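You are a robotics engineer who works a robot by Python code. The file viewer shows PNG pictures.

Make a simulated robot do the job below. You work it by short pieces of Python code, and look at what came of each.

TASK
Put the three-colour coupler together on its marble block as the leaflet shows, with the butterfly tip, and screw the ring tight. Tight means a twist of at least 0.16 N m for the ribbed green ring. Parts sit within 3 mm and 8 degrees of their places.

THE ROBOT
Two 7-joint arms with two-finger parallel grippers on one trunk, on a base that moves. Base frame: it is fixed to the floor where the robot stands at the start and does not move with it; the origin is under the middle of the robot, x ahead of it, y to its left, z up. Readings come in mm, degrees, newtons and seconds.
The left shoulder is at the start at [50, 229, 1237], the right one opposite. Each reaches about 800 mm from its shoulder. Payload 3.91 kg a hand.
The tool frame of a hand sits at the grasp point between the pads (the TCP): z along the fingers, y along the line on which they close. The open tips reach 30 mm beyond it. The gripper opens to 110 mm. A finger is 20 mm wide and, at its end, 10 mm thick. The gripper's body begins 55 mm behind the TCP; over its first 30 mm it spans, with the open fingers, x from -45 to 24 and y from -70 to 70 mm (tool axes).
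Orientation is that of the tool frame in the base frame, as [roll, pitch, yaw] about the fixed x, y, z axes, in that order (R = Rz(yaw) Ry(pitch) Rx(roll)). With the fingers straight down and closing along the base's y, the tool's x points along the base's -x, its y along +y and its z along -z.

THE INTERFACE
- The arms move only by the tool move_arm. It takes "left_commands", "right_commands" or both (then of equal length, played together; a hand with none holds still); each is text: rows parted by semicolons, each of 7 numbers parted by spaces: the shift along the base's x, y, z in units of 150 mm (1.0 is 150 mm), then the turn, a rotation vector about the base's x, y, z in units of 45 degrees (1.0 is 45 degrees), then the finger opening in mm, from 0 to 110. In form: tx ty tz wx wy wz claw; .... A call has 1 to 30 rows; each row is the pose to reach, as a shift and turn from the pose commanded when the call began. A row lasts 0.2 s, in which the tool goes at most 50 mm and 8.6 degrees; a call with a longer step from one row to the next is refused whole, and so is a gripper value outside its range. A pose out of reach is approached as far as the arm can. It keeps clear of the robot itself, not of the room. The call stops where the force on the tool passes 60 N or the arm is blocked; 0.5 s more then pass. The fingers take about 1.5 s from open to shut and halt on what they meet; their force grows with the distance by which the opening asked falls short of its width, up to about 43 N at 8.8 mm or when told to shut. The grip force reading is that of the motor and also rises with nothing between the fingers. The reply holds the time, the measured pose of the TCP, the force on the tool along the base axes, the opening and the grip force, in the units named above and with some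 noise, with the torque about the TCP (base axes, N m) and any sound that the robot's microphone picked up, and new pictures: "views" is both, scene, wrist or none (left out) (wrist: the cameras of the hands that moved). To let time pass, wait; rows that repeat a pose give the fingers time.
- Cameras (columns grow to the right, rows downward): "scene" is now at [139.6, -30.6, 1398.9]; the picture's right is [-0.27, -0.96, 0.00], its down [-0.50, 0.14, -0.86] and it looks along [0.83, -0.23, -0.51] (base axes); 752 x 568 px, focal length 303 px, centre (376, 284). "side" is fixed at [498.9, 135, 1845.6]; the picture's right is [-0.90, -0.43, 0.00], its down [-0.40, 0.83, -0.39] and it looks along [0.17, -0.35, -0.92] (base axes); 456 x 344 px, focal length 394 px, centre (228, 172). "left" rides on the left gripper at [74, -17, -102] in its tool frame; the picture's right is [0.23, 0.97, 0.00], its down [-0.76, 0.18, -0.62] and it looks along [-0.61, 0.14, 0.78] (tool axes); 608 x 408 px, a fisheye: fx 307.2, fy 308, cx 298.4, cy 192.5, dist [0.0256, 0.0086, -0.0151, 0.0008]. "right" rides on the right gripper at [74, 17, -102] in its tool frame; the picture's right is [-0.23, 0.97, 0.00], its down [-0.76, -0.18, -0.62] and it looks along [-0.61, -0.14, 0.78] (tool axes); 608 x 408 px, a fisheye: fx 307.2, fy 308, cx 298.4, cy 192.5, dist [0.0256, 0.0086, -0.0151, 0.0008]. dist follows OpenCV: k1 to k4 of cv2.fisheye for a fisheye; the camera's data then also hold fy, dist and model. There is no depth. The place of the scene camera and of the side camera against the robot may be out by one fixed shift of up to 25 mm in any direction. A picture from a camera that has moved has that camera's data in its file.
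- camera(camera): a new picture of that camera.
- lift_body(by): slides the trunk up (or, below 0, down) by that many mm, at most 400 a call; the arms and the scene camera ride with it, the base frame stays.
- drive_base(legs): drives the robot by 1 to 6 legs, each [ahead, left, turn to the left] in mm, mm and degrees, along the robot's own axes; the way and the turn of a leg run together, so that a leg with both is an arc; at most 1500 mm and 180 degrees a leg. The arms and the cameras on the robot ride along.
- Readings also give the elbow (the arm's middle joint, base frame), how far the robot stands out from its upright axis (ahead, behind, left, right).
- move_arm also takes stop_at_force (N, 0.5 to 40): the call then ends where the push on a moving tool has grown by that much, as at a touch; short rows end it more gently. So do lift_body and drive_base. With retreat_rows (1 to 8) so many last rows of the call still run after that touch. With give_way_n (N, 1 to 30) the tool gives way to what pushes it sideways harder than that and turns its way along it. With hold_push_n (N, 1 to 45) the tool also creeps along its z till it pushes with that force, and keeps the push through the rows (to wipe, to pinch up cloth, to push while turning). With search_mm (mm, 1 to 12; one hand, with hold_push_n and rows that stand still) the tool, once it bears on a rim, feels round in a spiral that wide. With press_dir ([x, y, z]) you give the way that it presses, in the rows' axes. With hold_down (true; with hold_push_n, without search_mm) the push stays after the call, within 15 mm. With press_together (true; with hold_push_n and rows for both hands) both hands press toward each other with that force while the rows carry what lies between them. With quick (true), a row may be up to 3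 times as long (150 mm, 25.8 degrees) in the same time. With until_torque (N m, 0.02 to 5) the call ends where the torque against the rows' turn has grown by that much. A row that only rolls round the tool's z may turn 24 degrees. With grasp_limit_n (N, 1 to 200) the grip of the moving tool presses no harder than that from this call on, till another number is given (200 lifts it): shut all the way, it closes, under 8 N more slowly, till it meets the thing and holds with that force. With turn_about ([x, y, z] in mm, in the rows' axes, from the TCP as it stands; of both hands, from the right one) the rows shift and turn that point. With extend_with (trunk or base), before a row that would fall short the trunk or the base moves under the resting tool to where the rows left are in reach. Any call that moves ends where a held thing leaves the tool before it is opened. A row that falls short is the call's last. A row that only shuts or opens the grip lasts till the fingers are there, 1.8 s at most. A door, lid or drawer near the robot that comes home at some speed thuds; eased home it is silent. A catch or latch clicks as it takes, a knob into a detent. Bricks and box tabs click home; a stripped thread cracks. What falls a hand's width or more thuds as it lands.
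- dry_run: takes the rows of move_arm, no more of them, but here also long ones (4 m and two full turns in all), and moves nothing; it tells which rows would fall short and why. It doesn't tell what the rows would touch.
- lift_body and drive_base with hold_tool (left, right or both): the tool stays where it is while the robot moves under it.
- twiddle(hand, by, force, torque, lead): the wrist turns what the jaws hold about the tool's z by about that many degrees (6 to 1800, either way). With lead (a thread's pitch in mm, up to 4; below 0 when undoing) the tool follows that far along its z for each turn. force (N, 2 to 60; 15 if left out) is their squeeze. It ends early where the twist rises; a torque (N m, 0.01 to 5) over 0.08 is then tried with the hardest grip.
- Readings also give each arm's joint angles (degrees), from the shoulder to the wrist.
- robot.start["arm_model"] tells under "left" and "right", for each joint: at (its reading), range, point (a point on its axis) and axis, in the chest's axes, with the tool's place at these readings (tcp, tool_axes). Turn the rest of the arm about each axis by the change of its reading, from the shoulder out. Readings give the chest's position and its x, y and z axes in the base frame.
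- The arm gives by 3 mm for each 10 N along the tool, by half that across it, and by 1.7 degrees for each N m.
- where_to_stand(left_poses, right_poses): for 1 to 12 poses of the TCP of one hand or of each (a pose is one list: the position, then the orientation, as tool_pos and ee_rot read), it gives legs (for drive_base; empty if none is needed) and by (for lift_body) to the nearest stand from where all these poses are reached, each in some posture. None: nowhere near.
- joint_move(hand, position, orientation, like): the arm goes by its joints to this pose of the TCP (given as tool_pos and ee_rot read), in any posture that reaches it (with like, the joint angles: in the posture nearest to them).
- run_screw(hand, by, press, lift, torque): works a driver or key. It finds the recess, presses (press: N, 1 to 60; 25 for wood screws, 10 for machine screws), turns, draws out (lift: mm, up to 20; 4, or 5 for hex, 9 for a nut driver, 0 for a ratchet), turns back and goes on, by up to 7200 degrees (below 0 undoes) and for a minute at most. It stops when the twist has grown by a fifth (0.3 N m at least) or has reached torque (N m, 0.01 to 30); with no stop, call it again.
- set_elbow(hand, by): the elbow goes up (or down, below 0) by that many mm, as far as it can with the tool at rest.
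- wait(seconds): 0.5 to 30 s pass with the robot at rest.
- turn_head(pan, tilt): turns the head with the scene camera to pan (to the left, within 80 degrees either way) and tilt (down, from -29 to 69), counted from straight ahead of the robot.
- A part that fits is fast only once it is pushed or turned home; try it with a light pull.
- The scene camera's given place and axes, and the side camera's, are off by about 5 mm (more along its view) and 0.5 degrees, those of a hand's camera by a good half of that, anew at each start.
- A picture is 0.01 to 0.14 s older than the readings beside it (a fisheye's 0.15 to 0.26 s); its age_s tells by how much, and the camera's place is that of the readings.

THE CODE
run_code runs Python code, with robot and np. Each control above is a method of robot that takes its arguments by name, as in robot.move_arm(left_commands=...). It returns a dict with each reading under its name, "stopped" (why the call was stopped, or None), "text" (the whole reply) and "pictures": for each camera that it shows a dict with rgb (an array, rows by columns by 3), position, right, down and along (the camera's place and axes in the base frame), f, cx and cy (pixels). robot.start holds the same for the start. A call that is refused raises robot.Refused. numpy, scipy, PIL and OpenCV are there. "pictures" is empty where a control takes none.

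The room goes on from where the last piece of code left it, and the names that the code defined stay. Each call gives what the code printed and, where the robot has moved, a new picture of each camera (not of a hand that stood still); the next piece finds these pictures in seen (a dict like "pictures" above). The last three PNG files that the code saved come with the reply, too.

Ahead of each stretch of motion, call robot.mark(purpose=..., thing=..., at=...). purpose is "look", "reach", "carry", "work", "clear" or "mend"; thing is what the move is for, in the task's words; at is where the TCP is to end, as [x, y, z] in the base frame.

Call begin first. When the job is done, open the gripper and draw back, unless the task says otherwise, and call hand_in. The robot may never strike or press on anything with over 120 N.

Request:
begin()

```text
The code runs in /workdir/runs/start0.
t: 0.0
left_tool_pos: [393.8, 140.4, 1098.3]
left_ee_rot: [-180.0, -0.1, -179.9]
left_ft_force: [-0.6, -0.9, 0.0]
left_torque: [-0.01, -0.02, 0.05]
left_grip_width: 110.3
left_grasp_force: 0.1
left_joint angles: [95.1, 42.3, -86.2, 116.0, -83.4, 94.8, -105.7]
left_elbow: [291.5, 424.6, 1258.9]
right_tool_pos: [365.5, -199.4, 1131.4]
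right_ee_rot: [179.9, 0.1, 180.0]
right_ft_force: [-0.3, 1.4, 0.9]
right_torque: [0.04, 0.01, -0.01]
right_grip_width: 109.8
right_grasp_force: 0.1
right_joint angles: [79.0, 50.2, -59.5, 122.6, -84.0, 112.3, -108.3]
right_elbow: [257.5, -457.6, 1206.5]
trunk travel left (down, up): [-457.0, 46.0]
robot x, y, heading: [1.4, 0.9, -0.2]
stands out: [437.0, 295.0, 483.0, 525.0]
chest position: [1.3, -0.4, 1236.8]
chest axes: [[1.0, 0.0, 0.0], [0.0, 1.0, 0.0], [0.0, 0.0, 1.0]]
head pan, tilt: [-15.5, 31.0]
at 0 s; pictures: scene, right, left, side
```

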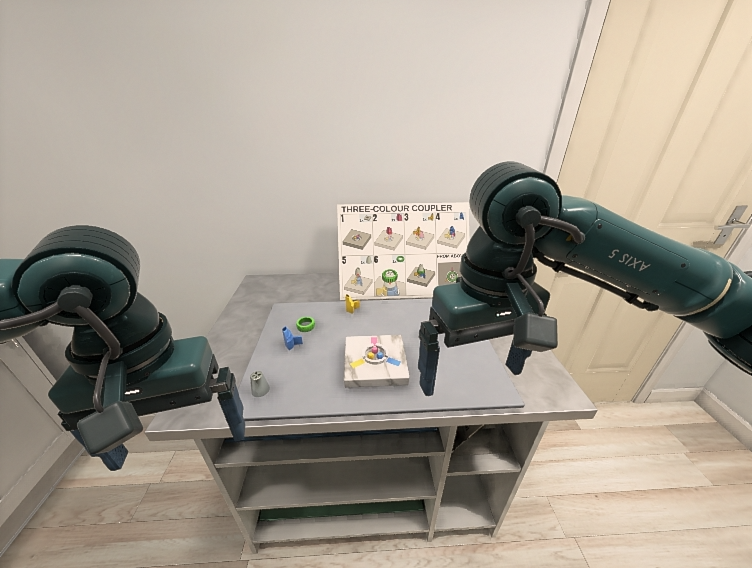

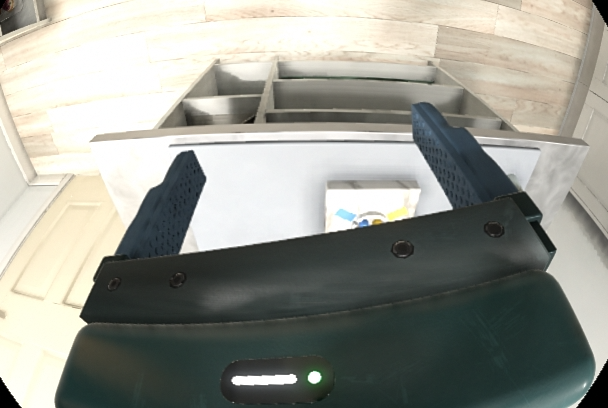

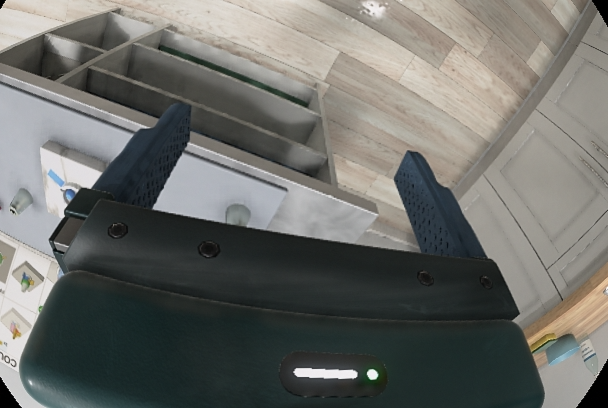

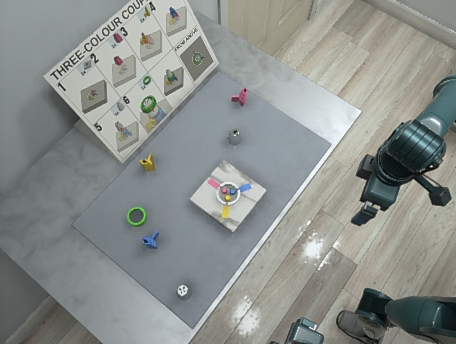

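```python
from PIL import Image
import cv2
print(robot.start.keys())
P=robot.start['pictures']
for k,v in P.items():
    print(k,{a:b for a,b in v.items() if a!='rgb'})
def crop(pic,box,s,name):
    im=Image.fromarray(pic['rgb'] if isinstance(pic,dict) else pic).crop(box)
    im=im.resize((int(im.width*s),int(im.height*s)),Image.LANCZOS); im.save(name)
crop(P['scene'],(325,195,485,310),7,'a.png')
crop(P['side'],(30,0,230,170),6,'b.png')
crop(P['side'],(100,70,300,320),5,'c.png')
print(robot.start['arm_model'])
```

```text
dict_keys(['stopped', 'text', 't', 'left_tool_pos', 'left_ee_rot', 'left_ft_force', 'left_torque', 'left_grip_width', 'left_grasp_force', 'left_joint angles', 'left_elbow', 'right_tool_pos', 'right_ee_rot', 'right_ft_force', 'right_torque', 'right_grip_width', 'right_grasp_force', 'right_joint angles', 'right_elbow', 'trunk travel left (down, up)', 'robot x, y, heading', 'stands out', 'chest position', 'chest axes', 'head pan, tilt', 'pictures', 'arm_model'])
scene {'position': array([ 139.6,  -30.6, 1398.9]), 'right': array([-0.2672, -0.9637,  0.    ]), 'down': array([-0.496 ,  0.1375, -0.8573]), 'along': array([ 0.8262, -0.229 , -0.5148]), 'f': 302.7, 'cx': 376.0, 'cy': 284.0, 'age_s': 0.048}
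right {'position': array([ 291.9, -182.1, 1235.2]), 'right': array([2.271e-01, 9.738e-01, 3.000e-04]), 'down': array([ 0.7622, -0.1779,  0.6225]), 'along': array([ 0.6063, -0.1411, -0.7826]), 'f': 307.2, 'cx': 298.4, 'cy': 192.5, 'fy': 308.0, 'dist': array([ 0.0256,  0.0086, -0.0151,  0.0008]), 'model': 'fisheye', 'age_s': 0.245}
left {'position': array([ 318.8,  122.3, 1200.3]), 'right': array([-2.300e-01,  9.731e-01,  1.000e-04]), 'down': array([0.7613, 0.1799, 0.6229]), 'along': array([ 0.6062,  0.1434, -0.7823]), 'f': 307.2, 'cx': 298.4, 'cy': 192.5, 'fy': 308.0, 'dist': array([ 0.0256,  0.0086, -0.0151,  0.0008]), 'model': 'fisheye', 'age_s': 0.21}
side {'position': array([ 498.9,  135. , 1845.6]), 'right': array([-0.9027, -0.4303,  0.    ]), 'down': array([-0.3966,  0.832 , -0.388 ]), 'along': array([ 0.1669, -0.3502, -0.9217]), 'f': 394.2, 'cx': 228.0, 'cy': 172.0, 'age_s': 0.046}
{'left': {'at': [95.11, 42.27, -86.16, 116.04, -83.38, 94.83, -105.72], 'range': [[-66.0, 170.0], [-23.0, 147.0], [-147.0, 147.0], [2.0, 144.0], [-164.0, 164.0], [-115.0, 115.0], [-172.0, 172.0]], 'point': [[50.0, 164.6, 0.0], [50.0, 229.0, 0.0], [118.5, 291.6, 6.1], [291.7, 422.8, 23.0], [336.9, 336.3, 33.4], [392.3, 140.8, 50.7], [392.3, 140.7, -4.3]], 'axis': [[0.0, -1.0, 0.0], [-0.0891, 0.0, 0.996], [-0.737, -0.6727, -0.0659], [0.1338, -0.0496, -0.9898], [-0.2717, 0.9586, -0.0847], [0.9621, 0.2727, 0.0], [-0.0001, 0.0005, 1.0]], 'slides': [False, False, False, False, False, False, False], 'tcp': [392.3, 140.7, -139.3], 'tool_axes': [[-1.0, -0.0018, -0.0001], [-0.0018, 1.0, -0.0005], [0.0001, -0.0005, -1.0]]}, 'right': {'at': [78.99, 50.21, -59.47, 122.58, -83.96, 112.27, -108.33], 'range': [[-66.0, 170.0], [-23.0, 147.0], [-147.0, 147.0], [2.0, 144.0], [-164.0, 164.0], [-115.0, 115.0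], [-172.0, 172.0]], 'point': [[50.0, -164.6, 0.0], [50.0, -229.0, 0.0], [108.4, -300.5, -11.4], [259.7, -456.2, -30.4], [306.2, -378.9, 7.9], [365.6, -199.7, 85.3], [365.6, -199.7, 30.3]], 'axis': [[0.0, -1.0, 0.0], [-0.191, 0.0, -0.9816], [0.6282, -0.7684, -0.1222], [-0.2187, -0.3251, 0.9201], [0.291, 0.8783, 0.3795], [-0.9492, 0.3146, -0.0002], [0.0003, 0.0005, -1.0]], 'slides': [False, False, False, False, False, False, False], 'tcp': [365.6, -199.6, -104.7], 'tool_axes': [[-1.0, 0.0, -0.0003], [0.0, 1.0, 0.0005], [0.0003, 0.0005, -1.0]]}}
at 0 s; pictures: a.png, b.png, c.png
```

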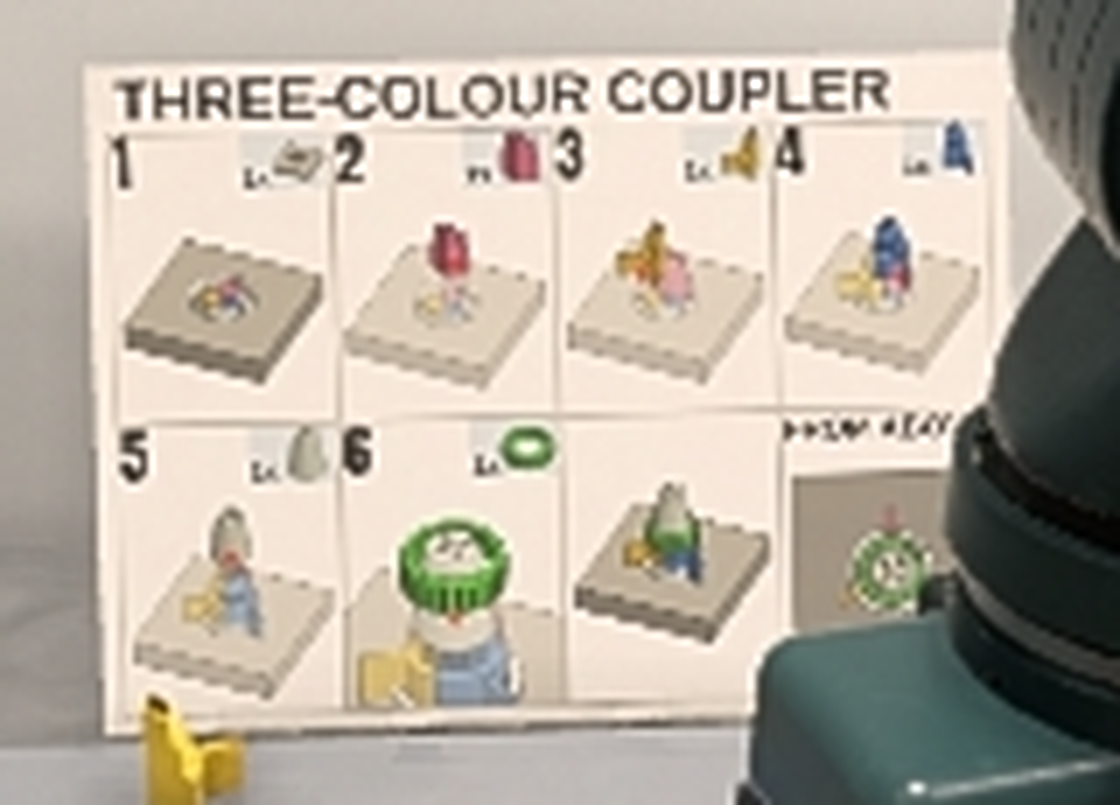

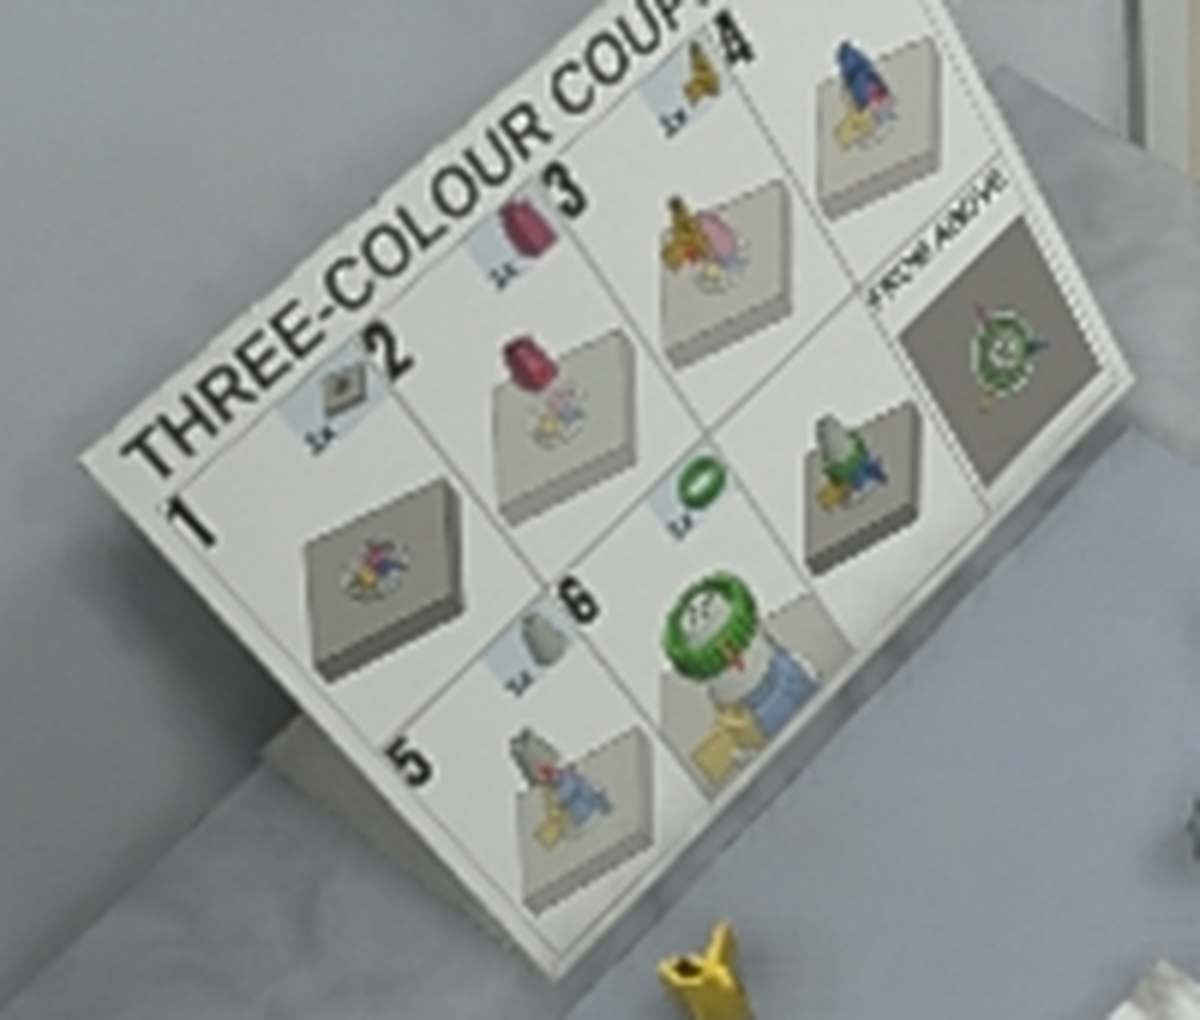

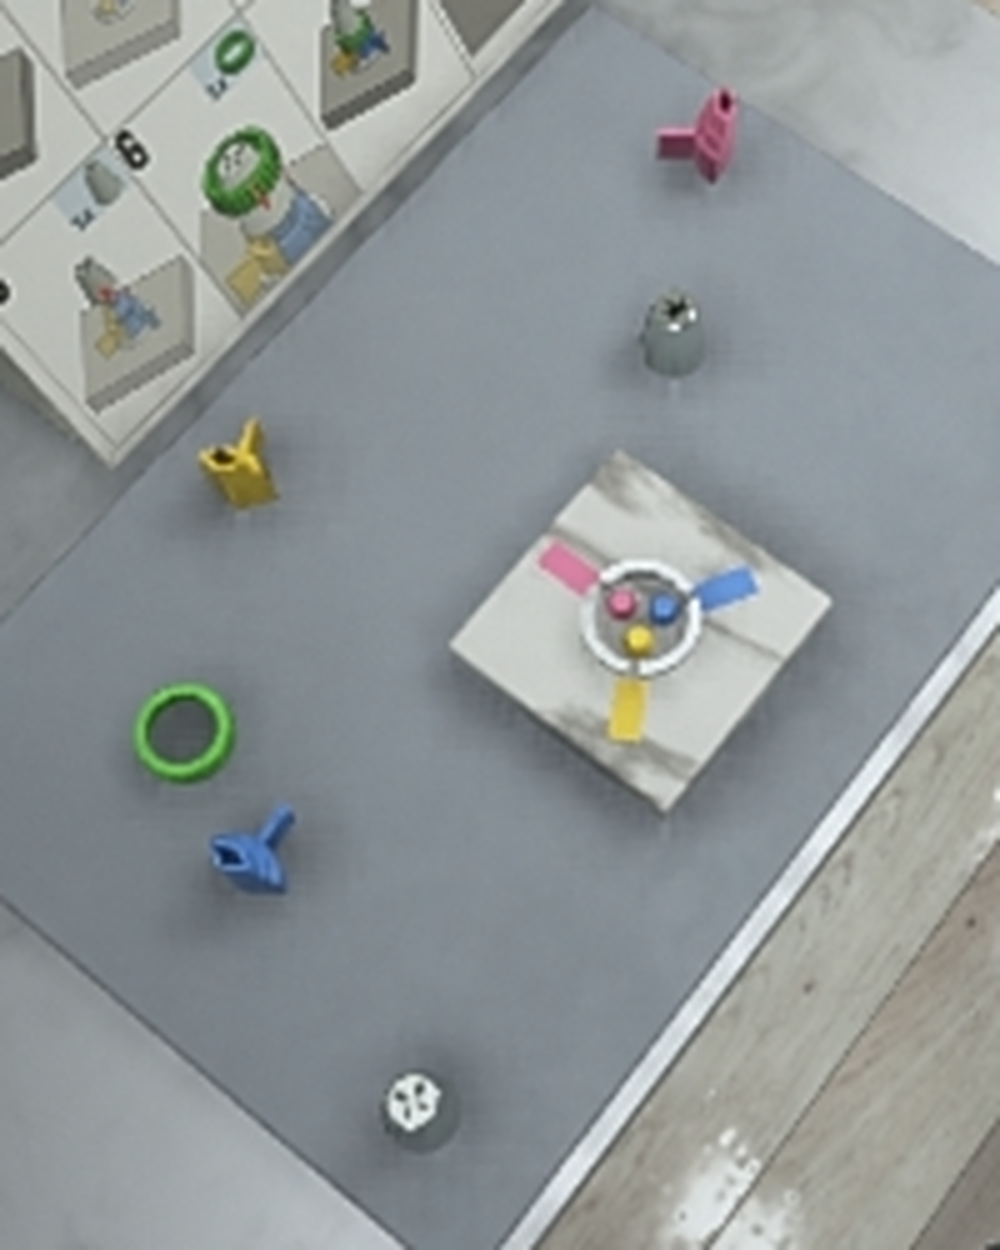

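```python
def avg(cam,n=8):
    ps=[robot.camera(camera=cam)['pictures'][cam] for i in range(n)]
    p=dict(ps[-1]); p['rgbf']=np.mean([q['rgb'].astype(float) for q in ps],0); p['rgb']=p['rgbf'].round().astype(np.uint8)
    return p
S0=avg('scene'); D0=avg('side')
crop(S0,(235,280,425,410),7,'a.png')
crop(D0,(180,75,280,240),8,'b.png')
crop(D0,(115,140,205,305),8,'c.png')
print({a:b for a,b in S0.items() if a[:3]!='rgb'})
```

```text
{'position': array([ 139.6,  -30.6, 1398.9]), 'right': array([-0.2672, -0.9637,  0.    ]), 'down': array([-0.496 ,  0.1375, -0.8573]), 'along': array([ 0.8262, -0.229 , -0.5148]), 'f': 302.7, 'cx': 376.0, 'cy': 284.0, 'age_s': 0.048}
at 0 s; pictures: a.png, b.png, c.png
```

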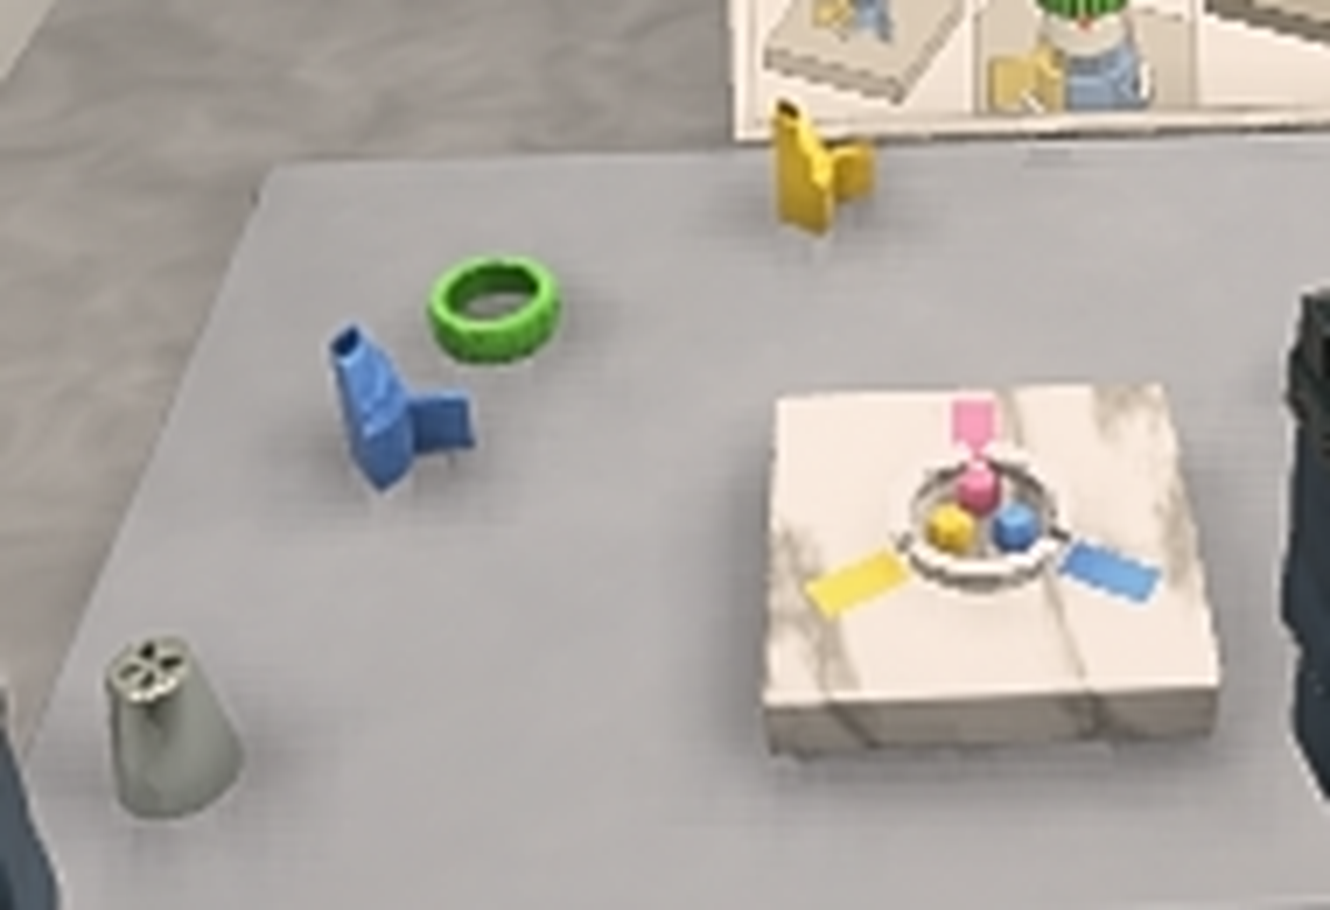

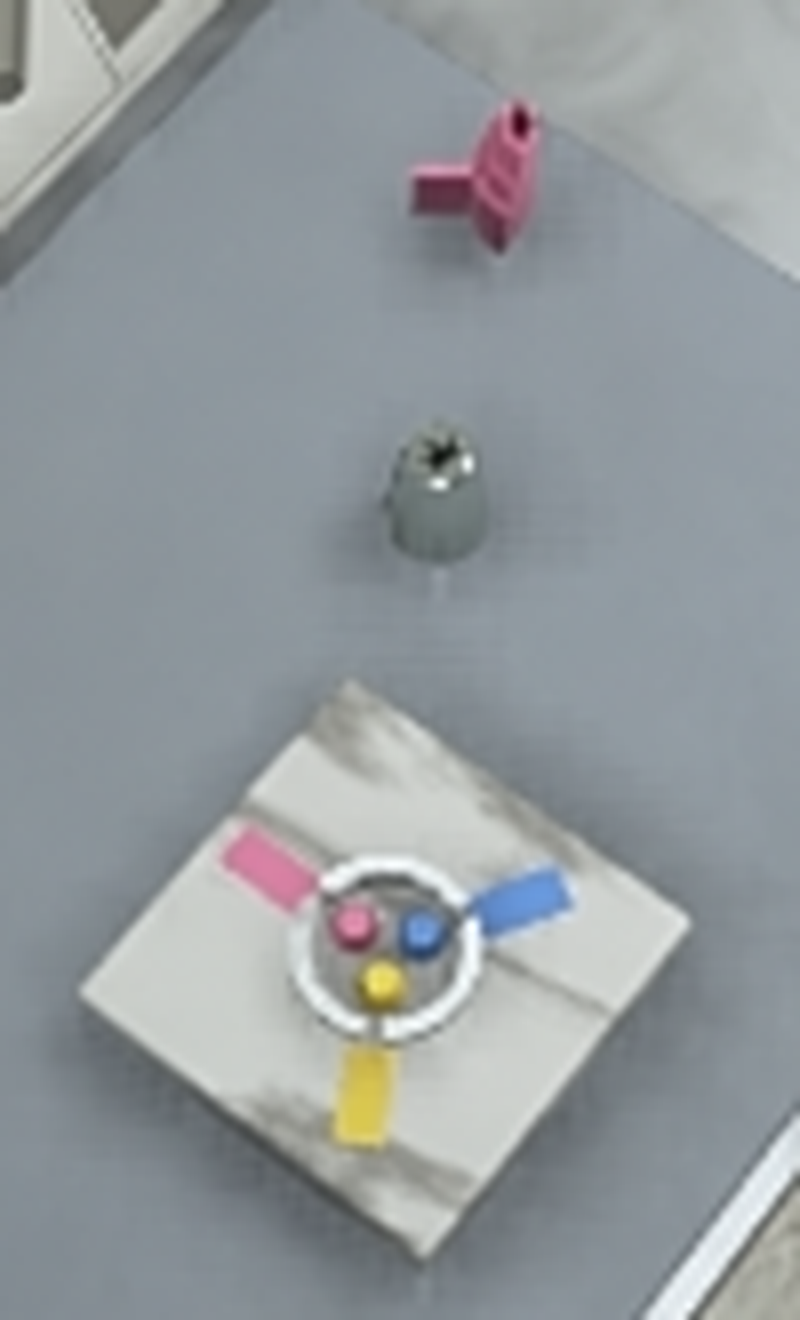

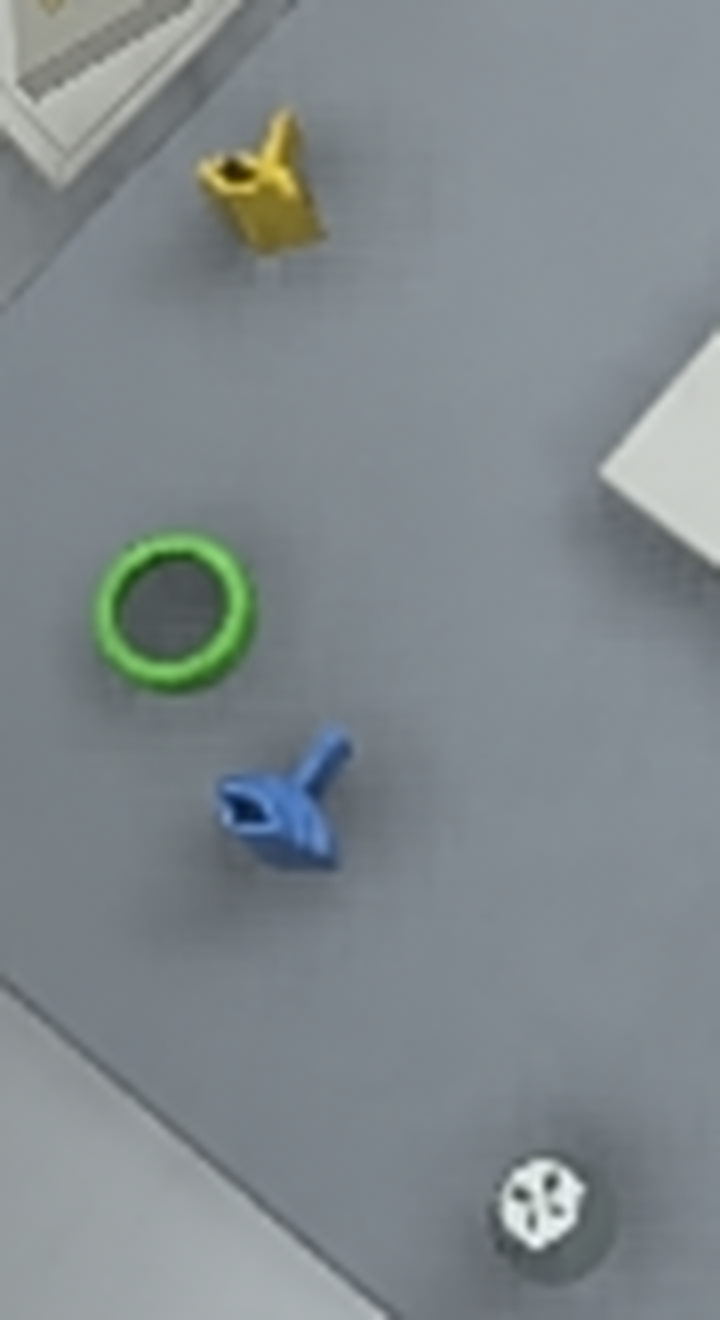

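```python
from scipy.spatial.transform import Rotation as Rot
from scipy.optimize import least_squares
np.set_printoptions(precision=2,suppress=True,linewidth=150)
def ray(p,uv):
    u,v=uv
    x=(u-p['cx'])/p['f']; y=(v-p['cy'])/p.get('fy',p['f'])
    if p.get('model')=='fisheye':
        td=np.hypot(x,y); k=p['dist']; th=td
        for i in range(20):
            th=th-(th*(1+k[0]*th**2+k[1]*th**4+k[2]*th**6+k[3]*th**8)-td)/(1+3*k[0]*th**2+5*k[1]*th**4+7*k[2]*th**6+9*k[3]*th**8)
        s=np.sin(th)/max(td,1e-9); d=np.array([x*s,y*s,np.cos(th)])
    else: d=np.array([x,y,1.])
    d=d[0]*p['right']+d[1]*p['down']+d[2]*p['along']
    return np.array(p['position'],float),d/np.linalg.norm(d)
def proj(p,X):
    X=np.asarray(X,float); D=X-p['position']
    x=D@p['right']; y=D@p['down']; z=D@p['along']
    if p.get('model')=='fisheye':
        r=np.hypot(x,y); th=np.arctan2(r,z); k=p['dist']
        td=th*(1+k[0]*th**2+k[1]*th**4+k[2]*th**6+k[3]*th**8)
        return np.stack([p['cx']+p['f']*td*x/np.maximum(r,1e-9),p['cy']+p['fy']*td*y/np.maximum(r,1e-9)],-1)
    return np.stack([p['cx']+p['f']*x/z,p['cy']+p['f']*y/z],-1)
def tri(*obs):
    A=np.zeros((3,3)); b=np.zeros(3); R=[ray(p,uv) for p,uv in obs]
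    for o,d in R:
        M=np.eye(3)-np.outer(d,d); A+=M; b+=M@o
    X=np.linalg.solve(A,b)
    return X,np.array([np.linalg.norm(np.cross(X-o,d)) for o,d in R])
def onz(p,uv,z):
    o,d=ray(p,uv); return o+d*(z-o[2])/d[2]
sa=lambda x,y:(235+x/7,280+y/7)
db=lambda x,y:(180+x/8,75+y/8)
dc=lambda x,y:(115+x/8,140+y/8)
pts={'blkFL':(sa(777,397),db(78,993)),'blkFR':(sa(1163,381),db(349,677)),'blkNR':(sa(1221,684),db(693,922)),'blkNL':(sa(762,706),db(424,1257)),
'pegP':(sa(979,482),db(354,922)),'pegY':(sa(949,521),db(381,980)),'pegB':(sa(1016,519),db(423,929)),
'ytop':(sa(787,107),dc(236,169)),'btop':(sa(346,343),dc(245,808)),'ring':(sa(494,293),dc(171,608)),'tip':(sa(150,668),dc(540,1202)),
'bfin':(sa(468,395),dc(335,733)),'yfin':(sa(870,143),dc(286,112)),
'matFL':(sa(270,167),(73.5,227.5)),'matNR':((524.5,404.5),(331,144.5))}
for k,(a,b) in pts.items(): print(k,*tri((S0,a),(D0,b)))
```

```text
blkFL [ 727.52 -116.29  890.05] [1.75 1.75]
blkFR [ 697.64 -253.4   890.72] [1.55 1.55]
blkNR [ 560.01 -223.45  889.42] [1.51 1.51]
blkNL [591.26 -86.26 887.6 ] [2.13 2.13]
pegP [ 657.11 -173.05  898.22] [1.96 1.96]
pegY [ 640.64 -158.46  899.6 ] [2.17 2.17]
pegB [ 636.08 -180.05  899.06] [2.01 2.01]
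ytop [ 874.57 -150.01  917.24] [2.27 2.27]
btop [766.94  29.59 916.22] [2.32 2.32]
ring [831.82 -21.42 878.29] [1.28 1.28]
tip [635.69  90.44 908.63] [1.51 1.51]
bfin [762.63  -7.63 886.36] [0.93 0.93]
yfin [ 882.32 -185.57  887.27] [1.48 1.48]
matFL [966.19  69.46 864.73] [0.85 0.85]
matNR [ 453.42 -438.88  859.09] [0.23 0.23]
at 0 s; pictures: none, as the robot has not moved
```

```python
R0=avg('right'); L0=avg('left')
crop(R0,(310,165,440,245),9,'a.png')
crop(L0,(0,130,130,230),9,'b.png')
crop(L0,(200,160,400,240),6,'c.png')
for k,(a,b) in pts.items():
    X=tri((S0,a),(D0,b))[0]; print(k,proj(R0,X),proj(L0,X))
print(onz(D0,db(520,122),916.5),onz(D0,db(414,170),886.5),onz(D0,db(440,455),908.5))
```

```text
blkFL [390.02 251.96] [106.88 236.63]
blkFR [311.44 254.66] [ 40.78 208.46]
blkNR [312.75 190.02] [ 32.48 143.38]
blkNL [406.63 188.96] [109.24 174.74]
pegP [355.63 234.44] [ 67.53 202.8 ]
pegY [363.86 226.36] [ 71.88 197.21]
pegB [349.92 226.52] [ 60.75 192.18]
ytop [377.04 308.48] [103.08 291.1 ]
btop [467.5  260.46] [183.34 280.54]
ring [433.43 270.51] [164.43 277.98]
tip [509.48 198.83] [223.39 231.46]
bfin [444.65 251.11] [167.05 261.05]
yfin [358.81 301.03] [ 94.76 277.47]
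matFL [460.85 290.13] [210.3  313.44]
matNR [156.43 148.94] [-41.43  67.92]
[ 731.08 -462.84  916.5 ] [ 764.42 -447.12  886.5 ] [ 702.04 -335.06  908.5 ]
at 0 s; pictures: a.png, b.png, c.png
```

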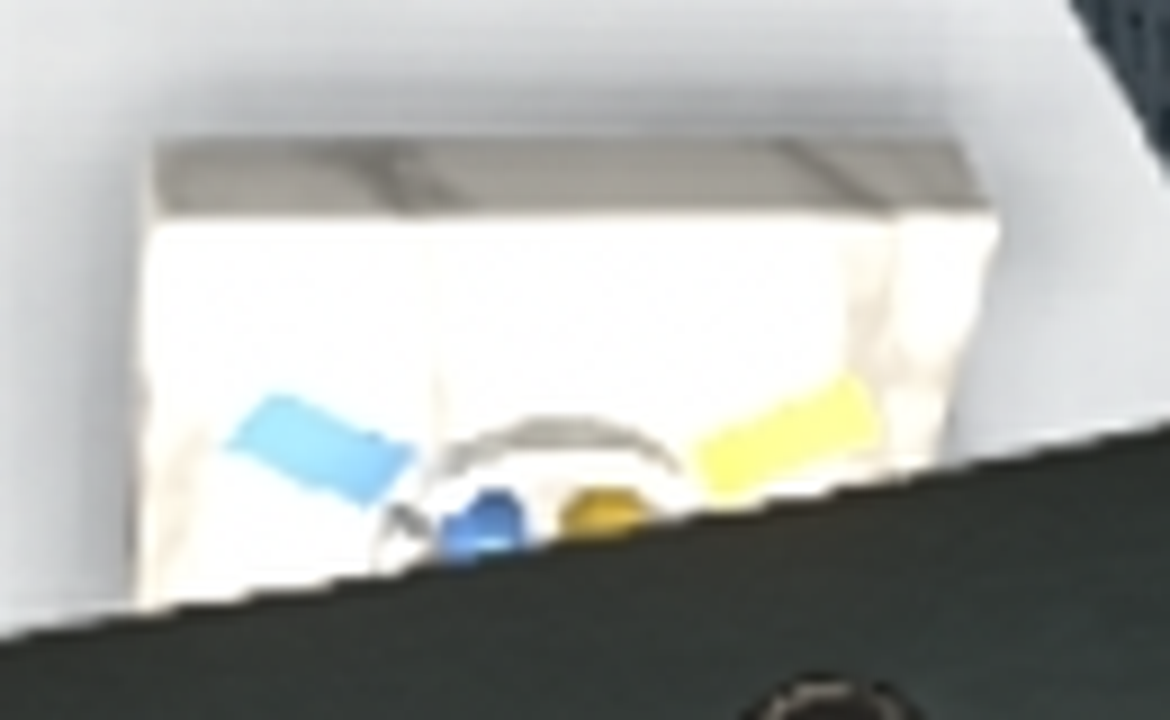

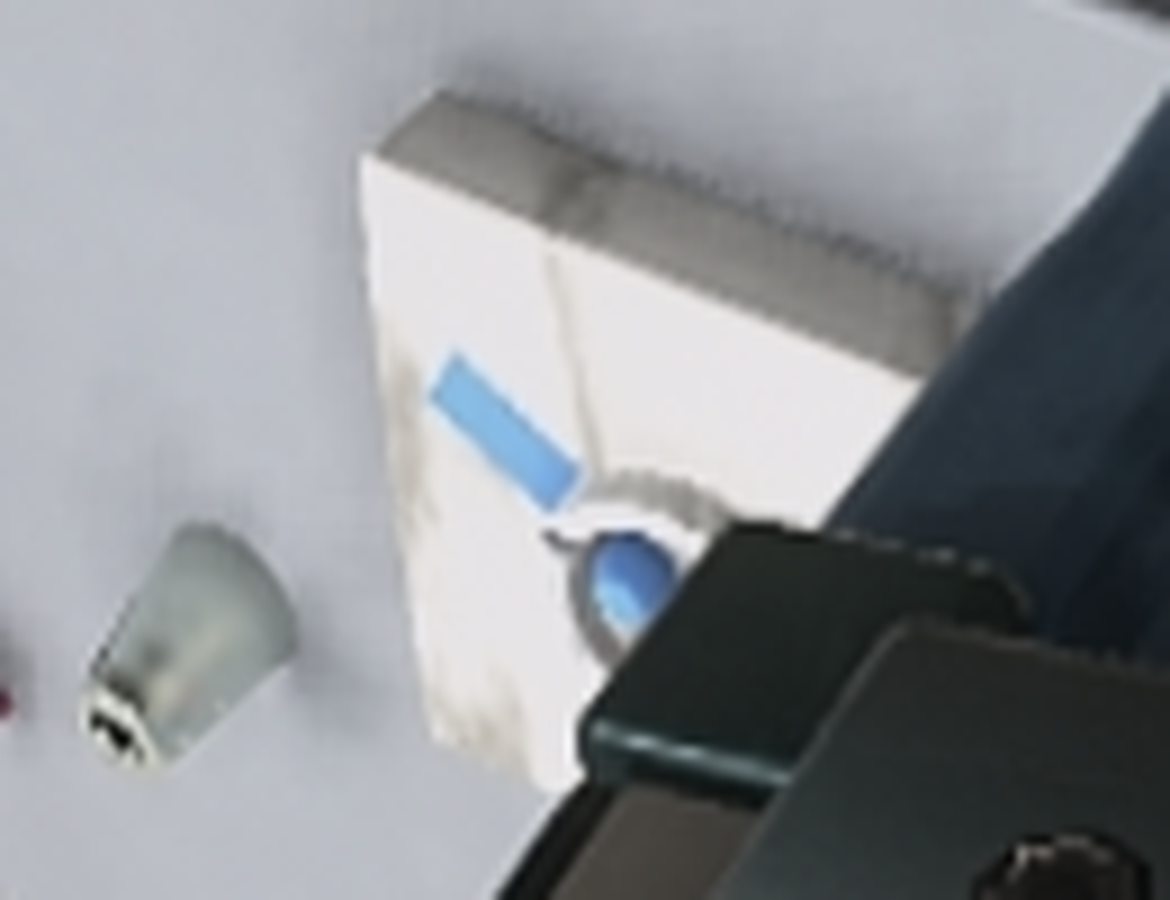

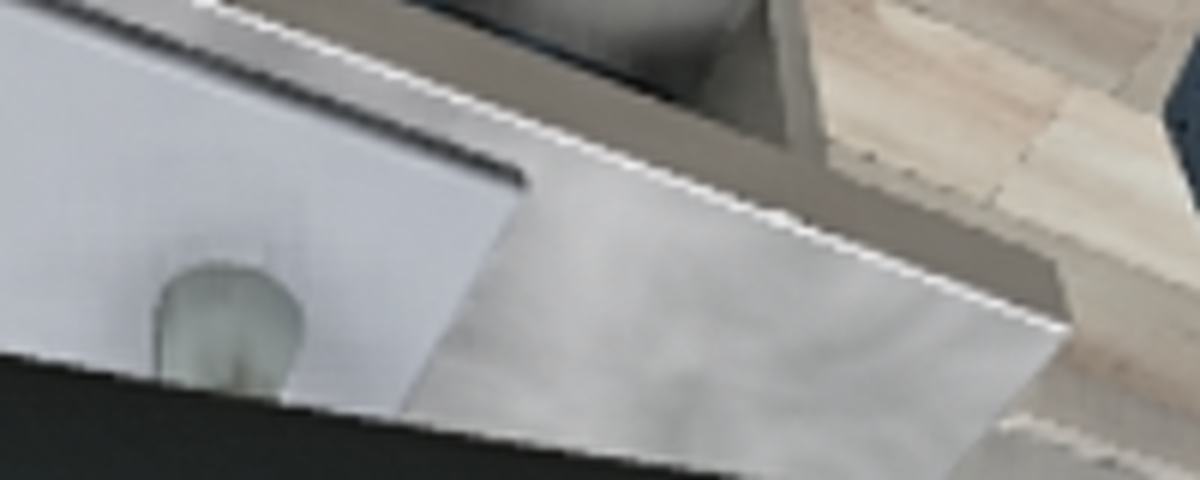

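```python
ra=lambda x,y:(310+x/9,165+y/9); lb=lambda x,y:(x/9,130+y/9); lc=lambda x,y:(200+x/6,160+y/6)
print('NR',*tri((R0,ra(150,215)),(L0,lb(362,153))))
print('NRbot',*tri((R0,ra(152,141)),(L0,lb(442,90))))
print('bluetape',*tri((R0,ra(322,450)),(L0,lb(506,432))), tri((S0,sa(1110,570)),(D0,db(522,902))))
print('NL on z',onz(R0,ra(1000,211),889))
print('table NL',*tri((R0,(589,146)),(L0,lc(1070,328))),*tri((S0,(145,432)),(L0,lc(1070,328))))
print('mat NL',*tri((R0,(541,150)),(L0,lc(527,186))),onz(D0,(193,328),861))
print('star',*tri((L0,lb(117,730)),(dict(D0,position=D0['position']+[3,21,0]),db(440,455))))
```

```text
NR [ 560.31 -203.41  893.17] [0.54 0.54]
NRbot [ 561.11 -201.74  872.35] [0.13 0.13]
bluetape [ 611.47 -183.33  896.9 ] [0.64 0.64] (array([ 612.29, -204.84,  892.07]), array([1.7, 1.7]))
NL on z [594.37 -63.7  889.  ]
table NL [598.25 315.17 859.08] [0.75 0.75] [814.8  463.29 595.43] [2.06 2.06]
mat NL [577.   168.23 870.23] [1.31 1.31] [581.4 150.8 861. ]
star [ 704.11 -314.21  909.91] [1.02 1.02]
at 0 s; pictures: none, as the robot has not moved
```

```python
crop(D0,(175,35,217,82),22,'a.png')
crop(D0,(132,68,190,136),16,'b.png')
crop(S0,(370,252,465,300),14,'c.png')
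def pose(x,y,z,psi): return [x,y,z,180,0,((psi+360)%360)-180]
Lp=[pose(881,-158,905,102),pose(633,-115,935,107.5),pose(764,20,905,83),pose(620,-175,935,47.5),pose(636,111,905,90),pose(832,-1,900,90),pose(644,-149,1000,90)]
Rp=[pose(758,-430,905,-155),pose(679,-157,935,167.5)]
print(robot.where_to_stand(left_poses=Lp,right_poses=Rp)['text'])
print(robot.where_to_stand(left_poses=Lp)['text'])
print(robot.where_to_stand(right_poses=Rp)['text'])
print(robot.where_to_stand(left_poses=Lp[2:],right_poses=Rp+Lp[:2])['text'])
print(robot.where_to_stand(right_poses=Rp+Lp[:2])['text'])
print(robot.where_to_stand(right_poses=Rp+Lp)['text'])
print(robot.where_to_stand(left_poses=Rp+Lp)['text'])
```

```text
legs: None
by: None
legs: [[225.0, -75.0, 0.0], [0.0, 0.0, -60.0]]
by: 0.0
legs: [[300.0, 0.0, 0.0]]
by: 0.0
legs: None
by: None
legs: [[300.0, 75.0, 0.0], [0.0, 0.0, 15.0]]
by: 0.0
legs: [[300.0, 75.0, 0.0], [0.0, 0.0, 15.0]]
by: 0.0
legs: [[225.0, -300.0, 0.0], [0.0, 0.0, -30.0]]
by: -100.0
at 0 s; pictures: scene, side, a.png, b.png, c.png
```

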